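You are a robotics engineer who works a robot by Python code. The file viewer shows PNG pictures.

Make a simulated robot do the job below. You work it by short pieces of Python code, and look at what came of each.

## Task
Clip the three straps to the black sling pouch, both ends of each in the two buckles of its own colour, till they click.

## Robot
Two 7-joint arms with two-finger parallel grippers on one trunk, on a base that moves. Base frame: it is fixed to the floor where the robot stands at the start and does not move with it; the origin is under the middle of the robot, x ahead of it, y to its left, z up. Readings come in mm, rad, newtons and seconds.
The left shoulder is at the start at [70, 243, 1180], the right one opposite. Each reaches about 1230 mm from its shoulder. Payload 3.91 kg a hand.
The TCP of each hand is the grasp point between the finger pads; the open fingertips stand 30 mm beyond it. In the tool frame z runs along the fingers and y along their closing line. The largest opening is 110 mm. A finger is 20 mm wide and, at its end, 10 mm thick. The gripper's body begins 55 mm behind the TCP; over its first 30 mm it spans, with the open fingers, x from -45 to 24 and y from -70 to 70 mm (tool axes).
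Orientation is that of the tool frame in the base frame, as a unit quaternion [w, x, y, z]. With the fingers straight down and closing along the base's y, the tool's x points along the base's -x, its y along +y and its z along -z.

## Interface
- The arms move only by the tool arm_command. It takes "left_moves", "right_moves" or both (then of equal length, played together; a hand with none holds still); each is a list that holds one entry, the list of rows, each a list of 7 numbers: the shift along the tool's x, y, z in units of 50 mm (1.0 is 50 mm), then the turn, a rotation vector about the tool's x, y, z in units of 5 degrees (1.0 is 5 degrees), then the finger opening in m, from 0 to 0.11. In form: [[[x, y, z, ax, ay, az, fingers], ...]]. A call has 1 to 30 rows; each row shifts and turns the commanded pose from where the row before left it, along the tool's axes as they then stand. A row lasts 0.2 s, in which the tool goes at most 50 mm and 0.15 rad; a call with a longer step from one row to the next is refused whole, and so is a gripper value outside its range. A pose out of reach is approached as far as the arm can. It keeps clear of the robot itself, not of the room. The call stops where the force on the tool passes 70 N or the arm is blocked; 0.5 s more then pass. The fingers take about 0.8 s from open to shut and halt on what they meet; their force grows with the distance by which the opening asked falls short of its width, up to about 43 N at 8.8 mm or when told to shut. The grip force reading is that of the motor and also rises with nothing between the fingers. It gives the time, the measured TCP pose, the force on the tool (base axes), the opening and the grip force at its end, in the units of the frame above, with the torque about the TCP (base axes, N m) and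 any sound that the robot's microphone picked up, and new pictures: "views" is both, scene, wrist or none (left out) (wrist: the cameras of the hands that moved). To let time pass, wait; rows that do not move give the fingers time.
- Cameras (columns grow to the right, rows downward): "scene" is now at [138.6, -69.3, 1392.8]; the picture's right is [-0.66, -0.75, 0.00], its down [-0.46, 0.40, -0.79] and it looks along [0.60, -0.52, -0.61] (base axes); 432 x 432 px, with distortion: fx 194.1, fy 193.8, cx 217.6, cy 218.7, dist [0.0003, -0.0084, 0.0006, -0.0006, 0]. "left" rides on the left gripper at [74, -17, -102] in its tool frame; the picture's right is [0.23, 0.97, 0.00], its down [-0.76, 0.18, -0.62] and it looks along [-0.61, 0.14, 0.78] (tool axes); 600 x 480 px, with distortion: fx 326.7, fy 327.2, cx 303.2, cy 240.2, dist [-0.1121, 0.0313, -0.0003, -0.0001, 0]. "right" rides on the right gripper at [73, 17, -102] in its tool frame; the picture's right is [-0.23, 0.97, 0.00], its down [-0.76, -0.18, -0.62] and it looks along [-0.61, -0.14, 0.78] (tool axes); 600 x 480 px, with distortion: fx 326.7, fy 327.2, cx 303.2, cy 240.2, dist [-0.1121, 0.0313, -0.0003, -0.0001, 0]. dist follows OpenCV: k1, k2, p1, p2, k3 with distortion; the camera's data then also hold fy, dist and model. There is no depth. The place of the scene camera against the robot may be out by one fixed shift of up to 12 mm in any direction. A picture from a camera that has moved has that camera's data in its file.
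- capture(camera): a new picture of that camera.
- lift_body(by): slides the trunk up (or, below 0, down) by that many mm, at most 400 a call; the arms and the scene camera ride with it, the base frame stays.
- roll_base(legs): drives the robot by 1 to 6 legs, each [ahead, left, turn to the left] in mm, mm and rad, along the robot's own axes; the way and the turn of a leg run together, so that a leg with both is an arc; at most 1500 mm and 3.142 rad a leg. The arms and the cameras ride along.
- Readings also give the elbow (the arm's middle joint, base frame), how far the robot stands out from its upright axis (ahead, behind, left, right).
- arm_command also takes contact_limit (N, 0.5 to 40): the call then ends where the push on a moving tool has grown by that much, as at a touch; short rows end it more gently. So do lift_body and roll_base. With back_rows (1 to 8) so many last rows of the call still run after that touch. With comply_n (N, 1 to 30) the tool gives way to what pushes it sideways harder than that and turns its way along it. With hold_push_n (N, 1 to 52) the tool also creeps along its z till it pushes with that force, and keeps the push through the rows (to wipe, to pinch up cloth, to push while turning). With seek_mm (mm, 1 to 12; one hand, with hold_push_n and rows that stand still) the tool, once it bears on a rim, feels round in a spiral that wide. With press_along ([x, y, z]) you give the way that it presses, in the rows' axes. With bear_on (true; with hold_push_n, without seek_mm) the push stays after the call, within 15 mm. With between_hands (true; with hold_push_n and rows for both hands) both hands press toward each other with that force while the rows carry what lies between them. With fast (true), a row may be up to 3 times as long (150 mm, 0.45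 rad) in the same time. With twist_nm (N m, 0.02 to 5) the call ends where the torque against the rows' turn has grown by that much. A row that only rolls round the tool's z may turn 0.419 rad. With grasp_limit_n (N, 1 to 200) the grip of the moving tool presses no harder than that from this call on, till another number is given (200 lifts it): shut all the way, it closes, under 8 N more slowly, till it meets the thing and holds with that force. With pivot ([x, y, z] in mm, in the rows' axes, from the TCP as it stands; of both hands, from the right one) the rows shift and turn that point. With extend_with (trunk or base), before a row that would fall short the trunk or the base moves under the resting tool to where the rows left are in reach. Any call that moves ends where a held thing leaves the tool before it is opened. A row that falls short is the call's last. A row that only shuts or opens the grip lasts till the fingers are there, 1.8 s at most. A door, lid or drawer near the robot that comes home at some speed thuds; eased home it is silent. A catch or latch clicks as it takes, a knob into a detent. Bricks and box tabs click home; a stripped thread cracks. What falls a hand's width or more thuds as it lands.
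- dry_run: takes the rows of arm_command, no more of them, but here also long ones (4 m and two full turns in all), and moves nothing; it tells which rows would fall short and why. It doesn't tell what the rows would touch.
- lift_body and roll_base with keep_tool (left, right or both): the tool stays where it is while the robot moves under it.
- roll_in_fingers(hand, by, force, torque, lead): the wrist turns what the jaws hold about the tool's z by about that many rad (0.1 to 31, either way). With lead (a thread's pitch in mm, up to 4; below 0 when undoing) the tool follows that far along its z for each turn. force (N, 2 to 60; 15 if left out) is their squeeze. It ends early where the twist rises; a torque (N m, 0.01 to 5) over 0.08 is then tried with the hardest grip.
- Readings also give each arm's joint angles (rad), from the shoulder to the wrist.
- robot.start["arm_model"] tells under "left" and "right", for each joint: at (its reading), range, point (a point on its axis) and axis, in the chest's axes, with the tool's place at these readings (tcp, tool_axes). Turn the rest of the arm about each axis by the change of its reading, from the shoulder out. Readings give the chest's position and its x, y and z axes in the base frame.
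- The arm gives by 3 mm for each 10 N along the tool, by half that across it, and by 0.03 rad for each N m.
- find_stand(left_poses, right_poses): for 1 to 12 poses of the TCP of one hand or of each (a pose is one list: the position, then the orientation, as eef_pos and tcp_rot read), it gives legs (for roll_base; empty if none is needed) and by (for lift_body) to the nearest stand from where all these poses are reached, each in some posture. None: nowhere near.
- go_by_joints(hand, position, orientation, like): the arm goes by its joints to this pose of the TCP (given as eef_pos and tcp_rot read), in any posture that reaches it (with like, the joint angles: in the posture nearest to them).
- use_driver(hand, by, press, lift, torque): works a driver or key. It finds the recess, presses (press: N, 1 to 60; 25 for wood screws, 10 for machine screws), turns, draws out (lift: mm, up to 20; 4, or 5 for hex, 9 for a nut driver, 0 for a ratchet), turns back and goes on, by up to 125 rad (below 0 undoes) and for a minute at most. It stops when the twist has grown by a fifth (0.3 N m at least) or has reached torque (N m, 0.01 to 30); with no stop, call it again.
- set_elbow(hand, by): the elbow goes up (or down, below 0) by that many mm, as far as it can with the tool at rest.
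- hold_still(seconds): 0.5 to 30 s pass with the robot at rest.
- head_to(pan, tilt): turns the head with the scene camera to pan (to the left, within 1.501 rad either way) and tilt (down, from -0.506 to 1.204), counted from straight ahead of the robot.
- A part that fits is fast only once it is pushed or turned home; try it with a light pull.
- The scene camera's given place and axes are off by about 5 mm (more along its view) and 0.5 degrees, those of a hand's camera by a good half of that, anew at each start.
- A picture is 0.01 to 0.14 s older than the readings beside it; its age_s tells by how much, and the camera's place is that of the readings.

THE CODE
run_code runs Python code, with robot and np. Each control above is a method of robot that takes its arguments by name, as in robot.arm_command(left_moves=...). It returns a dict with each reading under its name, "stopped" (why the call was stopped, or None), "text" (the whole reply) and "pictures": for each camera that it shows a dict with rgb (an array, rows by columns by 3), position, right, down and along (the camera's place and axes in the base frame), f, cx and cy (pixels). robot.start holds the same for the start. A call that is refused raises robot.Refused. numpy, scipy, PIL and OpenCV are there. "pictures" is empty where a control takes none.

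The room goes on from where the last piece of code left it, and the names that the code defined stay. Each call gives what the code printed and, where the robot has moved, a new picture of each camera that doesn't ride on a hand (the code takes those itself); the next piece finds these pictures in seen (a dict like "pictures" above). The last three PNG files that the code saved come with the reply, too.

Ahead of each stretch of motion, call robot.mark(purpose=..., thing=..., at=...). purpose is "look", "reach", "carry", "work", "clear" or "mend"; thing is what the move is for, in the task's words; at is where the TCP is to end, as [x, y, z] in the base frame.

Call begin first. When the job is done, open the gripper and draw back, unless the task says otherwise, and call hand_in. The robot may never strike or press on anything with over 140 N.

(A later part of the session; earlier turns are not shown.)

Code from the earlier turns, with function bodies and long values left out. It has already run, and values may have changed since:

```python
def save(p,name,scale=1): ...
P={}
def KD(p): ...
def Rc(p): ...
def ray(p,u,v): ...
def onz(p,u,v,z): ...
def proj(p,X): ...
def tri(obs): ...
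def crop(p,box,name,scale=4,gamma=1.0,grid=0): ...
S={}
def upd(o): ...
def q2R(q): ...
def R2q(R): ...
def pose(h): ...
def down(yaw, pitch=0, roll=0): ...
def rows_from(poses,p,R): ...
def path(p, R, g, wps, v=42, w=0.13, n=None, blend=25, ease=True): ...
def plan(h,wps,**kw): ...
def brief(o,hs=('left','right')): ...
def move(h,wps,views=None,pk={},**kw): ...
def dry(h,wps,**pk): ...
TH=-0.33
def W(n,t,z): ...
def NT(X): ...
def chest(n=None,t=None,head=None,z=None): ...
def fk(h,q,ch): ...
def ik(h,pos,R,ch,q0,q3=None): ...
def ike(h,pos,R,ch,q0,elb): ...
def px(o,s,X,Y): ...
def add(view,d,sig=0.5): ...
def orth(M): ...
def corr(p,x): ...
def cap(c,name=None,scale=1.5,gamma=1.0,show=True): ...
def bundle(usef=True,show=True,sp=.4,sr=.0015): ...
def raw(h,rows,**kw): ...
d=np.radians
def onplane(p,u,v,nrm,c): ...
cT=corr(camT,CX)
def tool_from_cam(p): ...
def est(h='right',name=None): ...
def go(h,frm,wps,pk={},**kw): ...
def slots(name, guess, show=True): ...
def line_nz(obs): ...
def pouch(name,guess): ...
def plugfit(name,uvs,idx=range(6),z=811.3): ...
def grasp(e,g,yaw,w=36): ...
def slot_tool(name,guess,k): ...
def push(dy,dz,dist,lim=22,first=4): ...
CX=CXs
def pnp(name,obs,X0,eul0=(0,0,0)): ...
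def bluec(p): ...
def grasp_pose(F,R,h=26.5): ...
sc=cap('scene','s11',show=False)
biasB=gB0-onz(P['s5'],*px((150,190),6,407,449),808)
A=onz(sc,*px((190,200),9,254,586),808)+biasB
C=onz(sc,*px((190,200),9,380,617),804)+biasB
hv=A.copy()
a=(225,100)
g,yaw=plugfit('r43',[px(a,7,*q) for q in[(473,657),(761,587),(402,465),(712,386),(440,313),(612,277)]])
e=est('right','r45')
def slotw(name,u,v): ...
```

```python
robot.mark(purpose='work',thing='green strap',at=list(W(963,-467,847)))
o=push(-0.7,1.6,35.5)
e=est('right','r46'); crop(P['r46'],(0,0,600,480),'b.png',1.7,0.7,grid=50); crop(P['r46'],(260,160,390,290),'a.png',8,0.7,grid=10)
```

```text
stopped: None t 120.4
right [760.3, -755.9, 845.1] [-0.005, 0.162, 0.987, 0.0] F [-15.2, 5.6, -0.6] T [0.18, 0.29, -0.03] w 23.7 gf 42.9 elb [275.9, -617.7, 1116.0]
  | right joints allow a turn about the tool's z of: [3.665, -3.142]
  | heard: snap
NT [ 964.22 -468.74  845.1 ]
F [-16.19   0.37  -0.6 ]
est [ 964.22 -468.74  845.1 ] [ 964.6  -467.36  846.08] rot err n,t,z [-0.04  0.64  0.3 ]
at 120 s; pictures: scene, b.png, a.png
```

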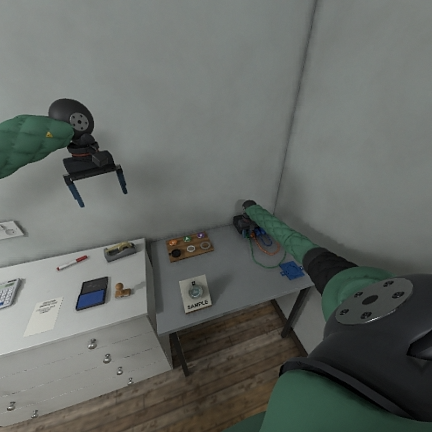

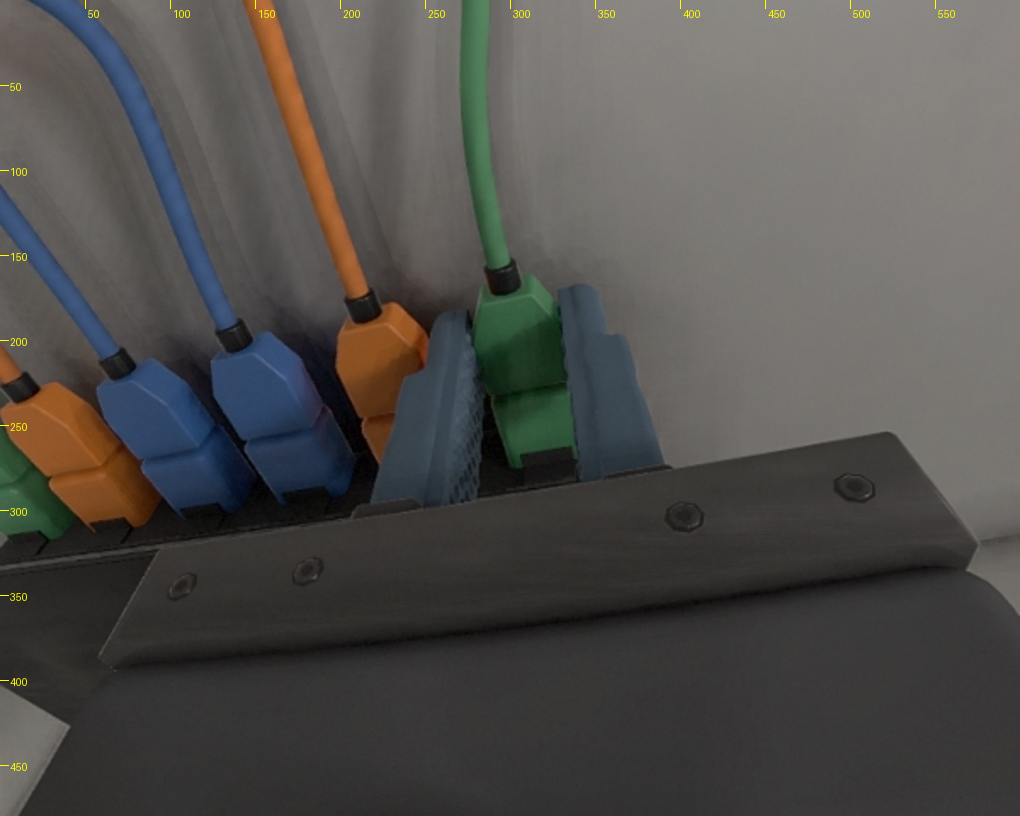

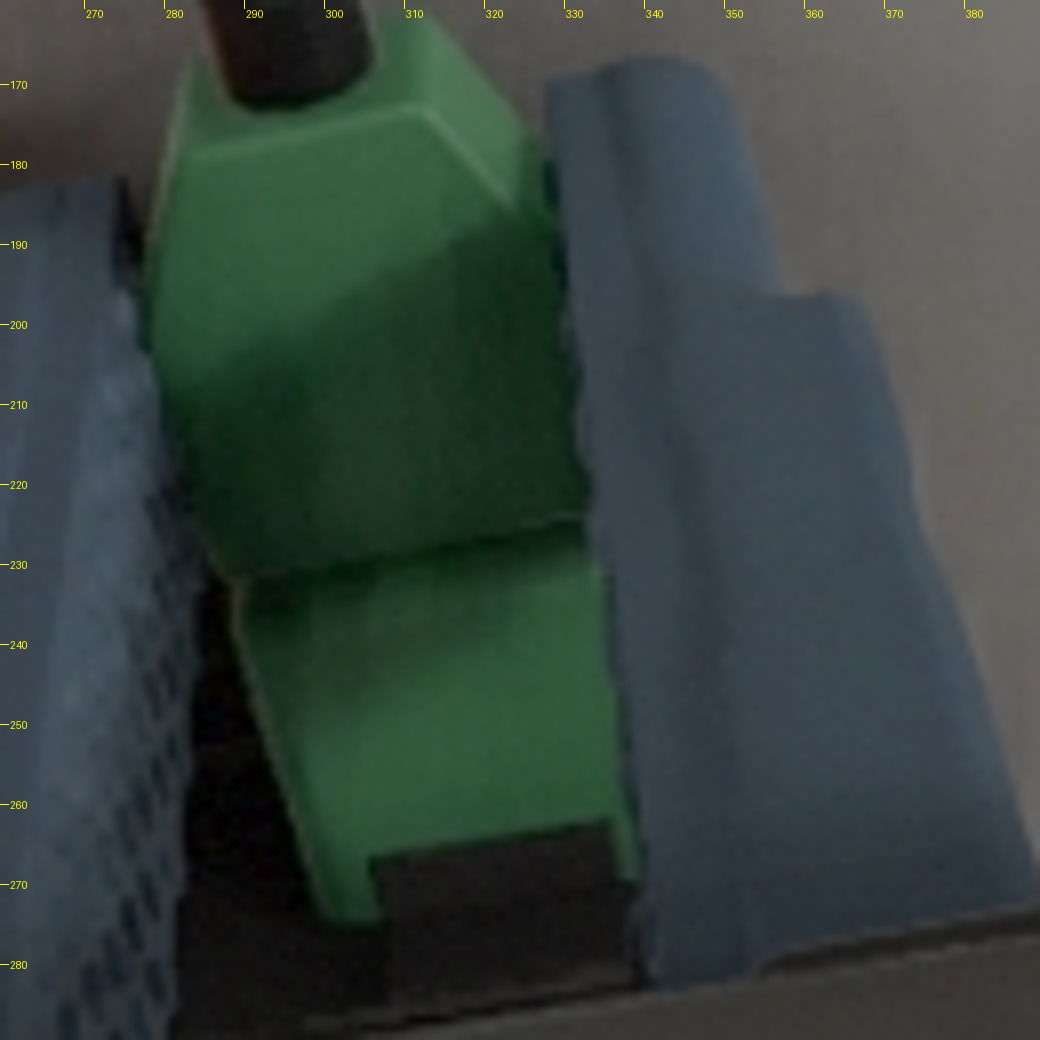

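```python
o=raw('right',[[3.0/50,0,0,0,0,0,0]]*4)
e=est('right','r47'); crop(P['r47'],(260,160,390,290),'a.png',5,0.7,grid=10)
fin=W(840,-500,1000)
robot.mark(purpose='clear',thing='green strap',at=list(fin))
o=raw('right',[[0,0,0,0,0,0,0.030]])
o=go('right',e,[(e[0]+[0,0,35],down(TH),30),(e[0]+W(-20,-5,75),down(TH),55),(fin,down(TH),110)],pk=dict(v=32))
print(NT(np.array(S['right_elbow'])))
e=est('right','r48'); crop(P['r48'],(0,0,600,480),'b.png',1.7,0.7,grid=50)
sc=cap('scene','s12',show=False); crop(sc,(140,190,340,340),'c.png',6,0.8,grid=20)
```

```text
stopped: None t 121.6
right [754.0, -753.9, 845.7] [0.001, 0.162, 0.987, 0.0] F [-0.5, -0.5, -1.1] T [-0.01, 0.05, 0.0] w 23.7 gf 42.9 elb [264.1, -624.6, 1111.3]
  | right joints allow a turn about the tool's z of: [3.665, -3.142]
NT [ 957.61 -468.89  845.7 ]
est [ 957.61 -468.89  845.7 ] [ 956.8  -467.19  845.83] rot err n,t,z [-0.05 -0.05  0.35]
stopped: None t 122.5
right [752.6, -753.5, 846.1] [0.0, 0.166, 0.986, -0.001] F [-0.6, 0.2, 0.0] T [0.0, -0.05, -0.01] w 29.7 gf 0.0 elb [264.0, -621.4, 1108.1]
  | right joints allow a turn about the tool's z of: [3.665, -3.142]
NT [ 956.16 -468.97  846.1 ]
stopped: None t 125.2
right [632.6, -745.1, 998.2] [0.0, 0.167, 0.986, 0.002] F [-0.2, 0.0, -0.1] T [0.01, -0.01, 0.01] w 109.7 gf 0.0 elb [123.5, -708.2, 1169.2]
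  | right joints allow a turn about the tool's z of: [3.142, -3.316]
NT [ 839.91 -499.91  998.2 ]
[ 346.32 -629.97 1169.2 ]
est [ 839.91 -499.91  998.2 ] [ 838.67 -499.39  998.99] rot err n,t,z [ 0.21  0.15 -0.31]
at 125 s; pictures: scene, a.png, b.png, c.png
```

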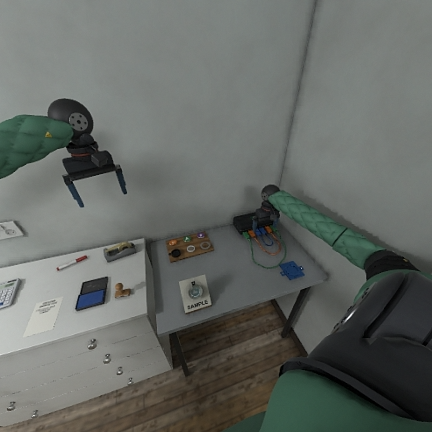

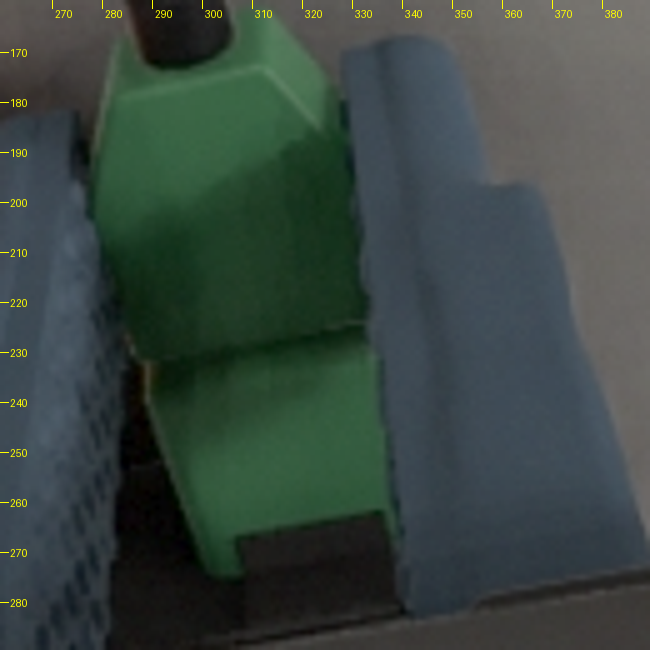

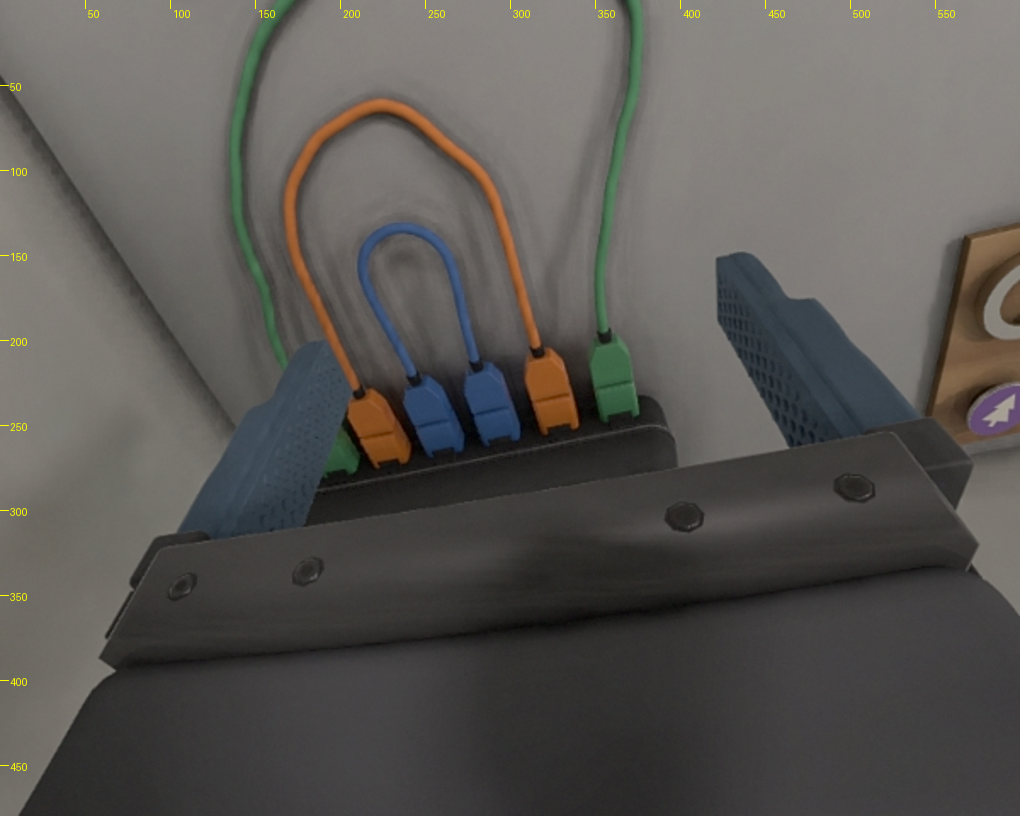

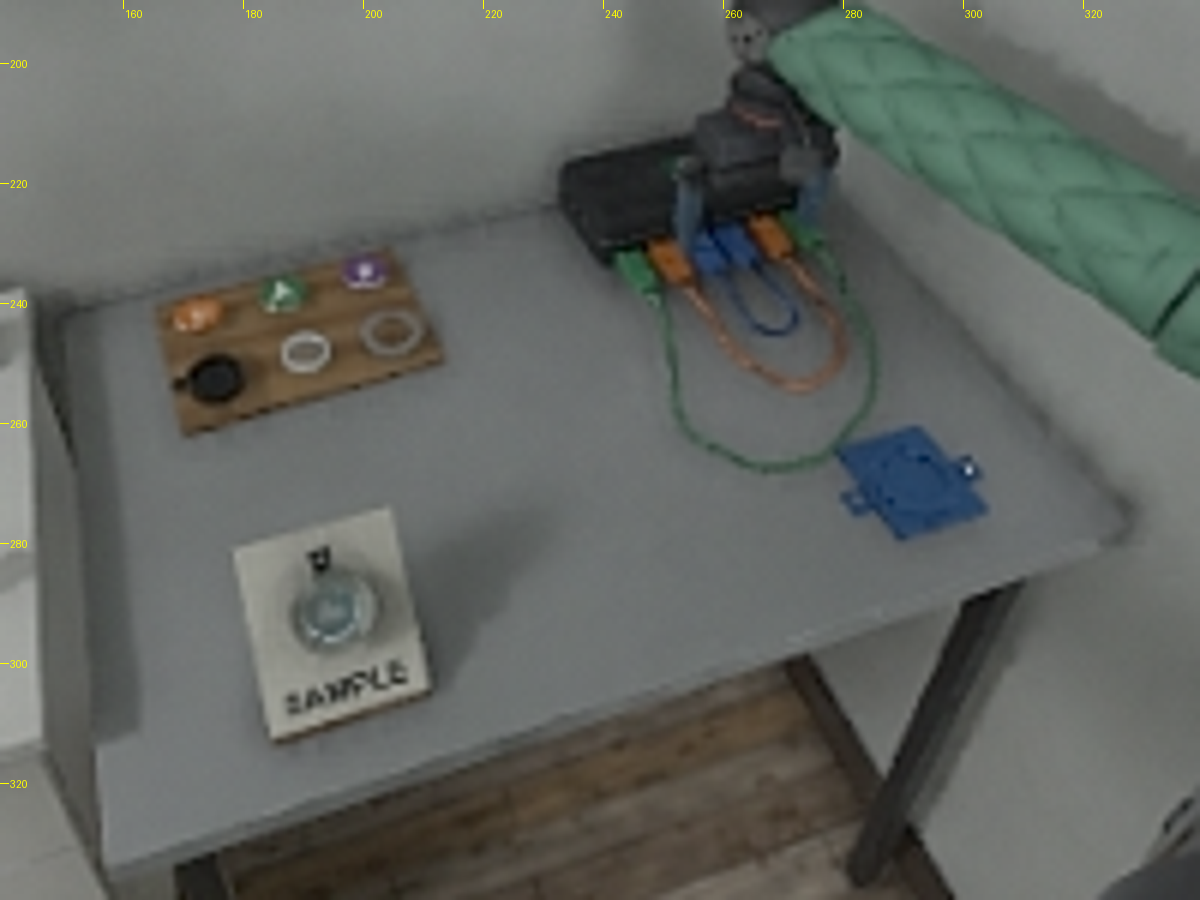

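```python
crop(P['r48'],(170,180,400,300),'a.png',5.5,0.65,grid=10)
crop(P['r45'],(0,230,230,360),'b.png',5,0.65,grid=10)
p=corr(P['r48'],CX)
print([NT(onz(p,u/1.7,v/1.7,829)) for u,v in[(615,385),(553,397),(493,409),(436,421),(381,433)]])
```

```text
[array([ 970.29, -468.28,  829.  ]), array([ 970.31, -507.59,  829.  ]), array([ 970.62, -546.76,  829.  ]), array([ 971.41, -585.46,  829.  ]), array([ 972.54, -624.6 ,  829.  ])]
at 125 s; pictures: a.png, b.png
```

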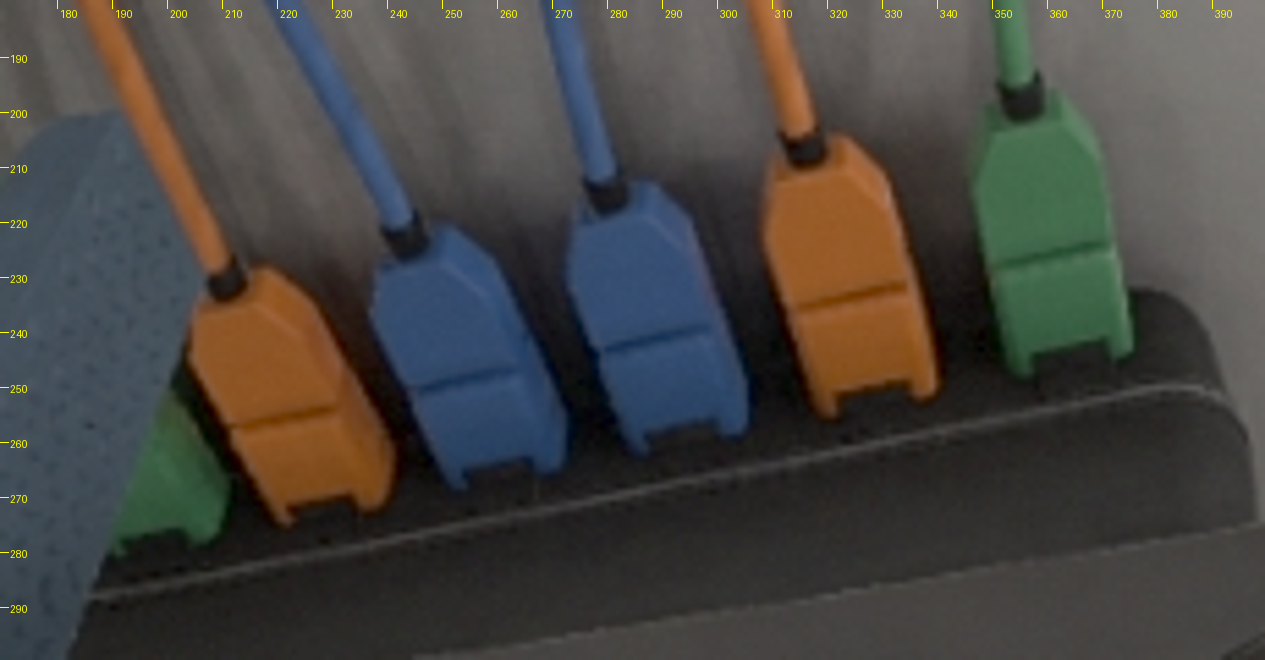

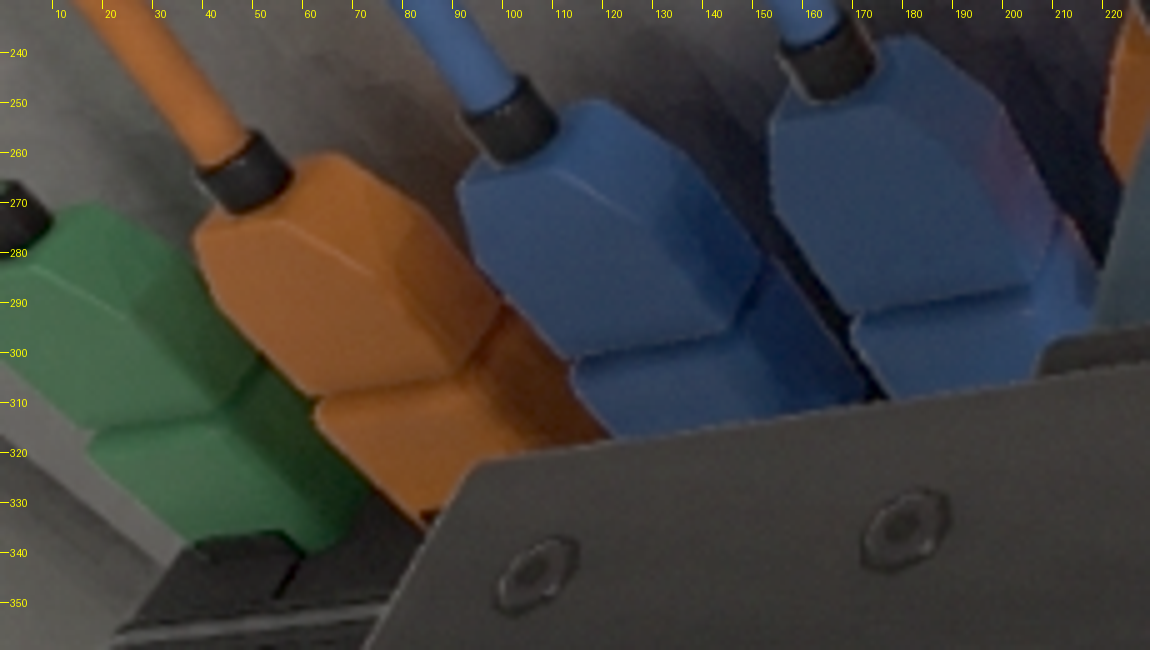

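Request:
hand_in()

```text
Handed in.
```

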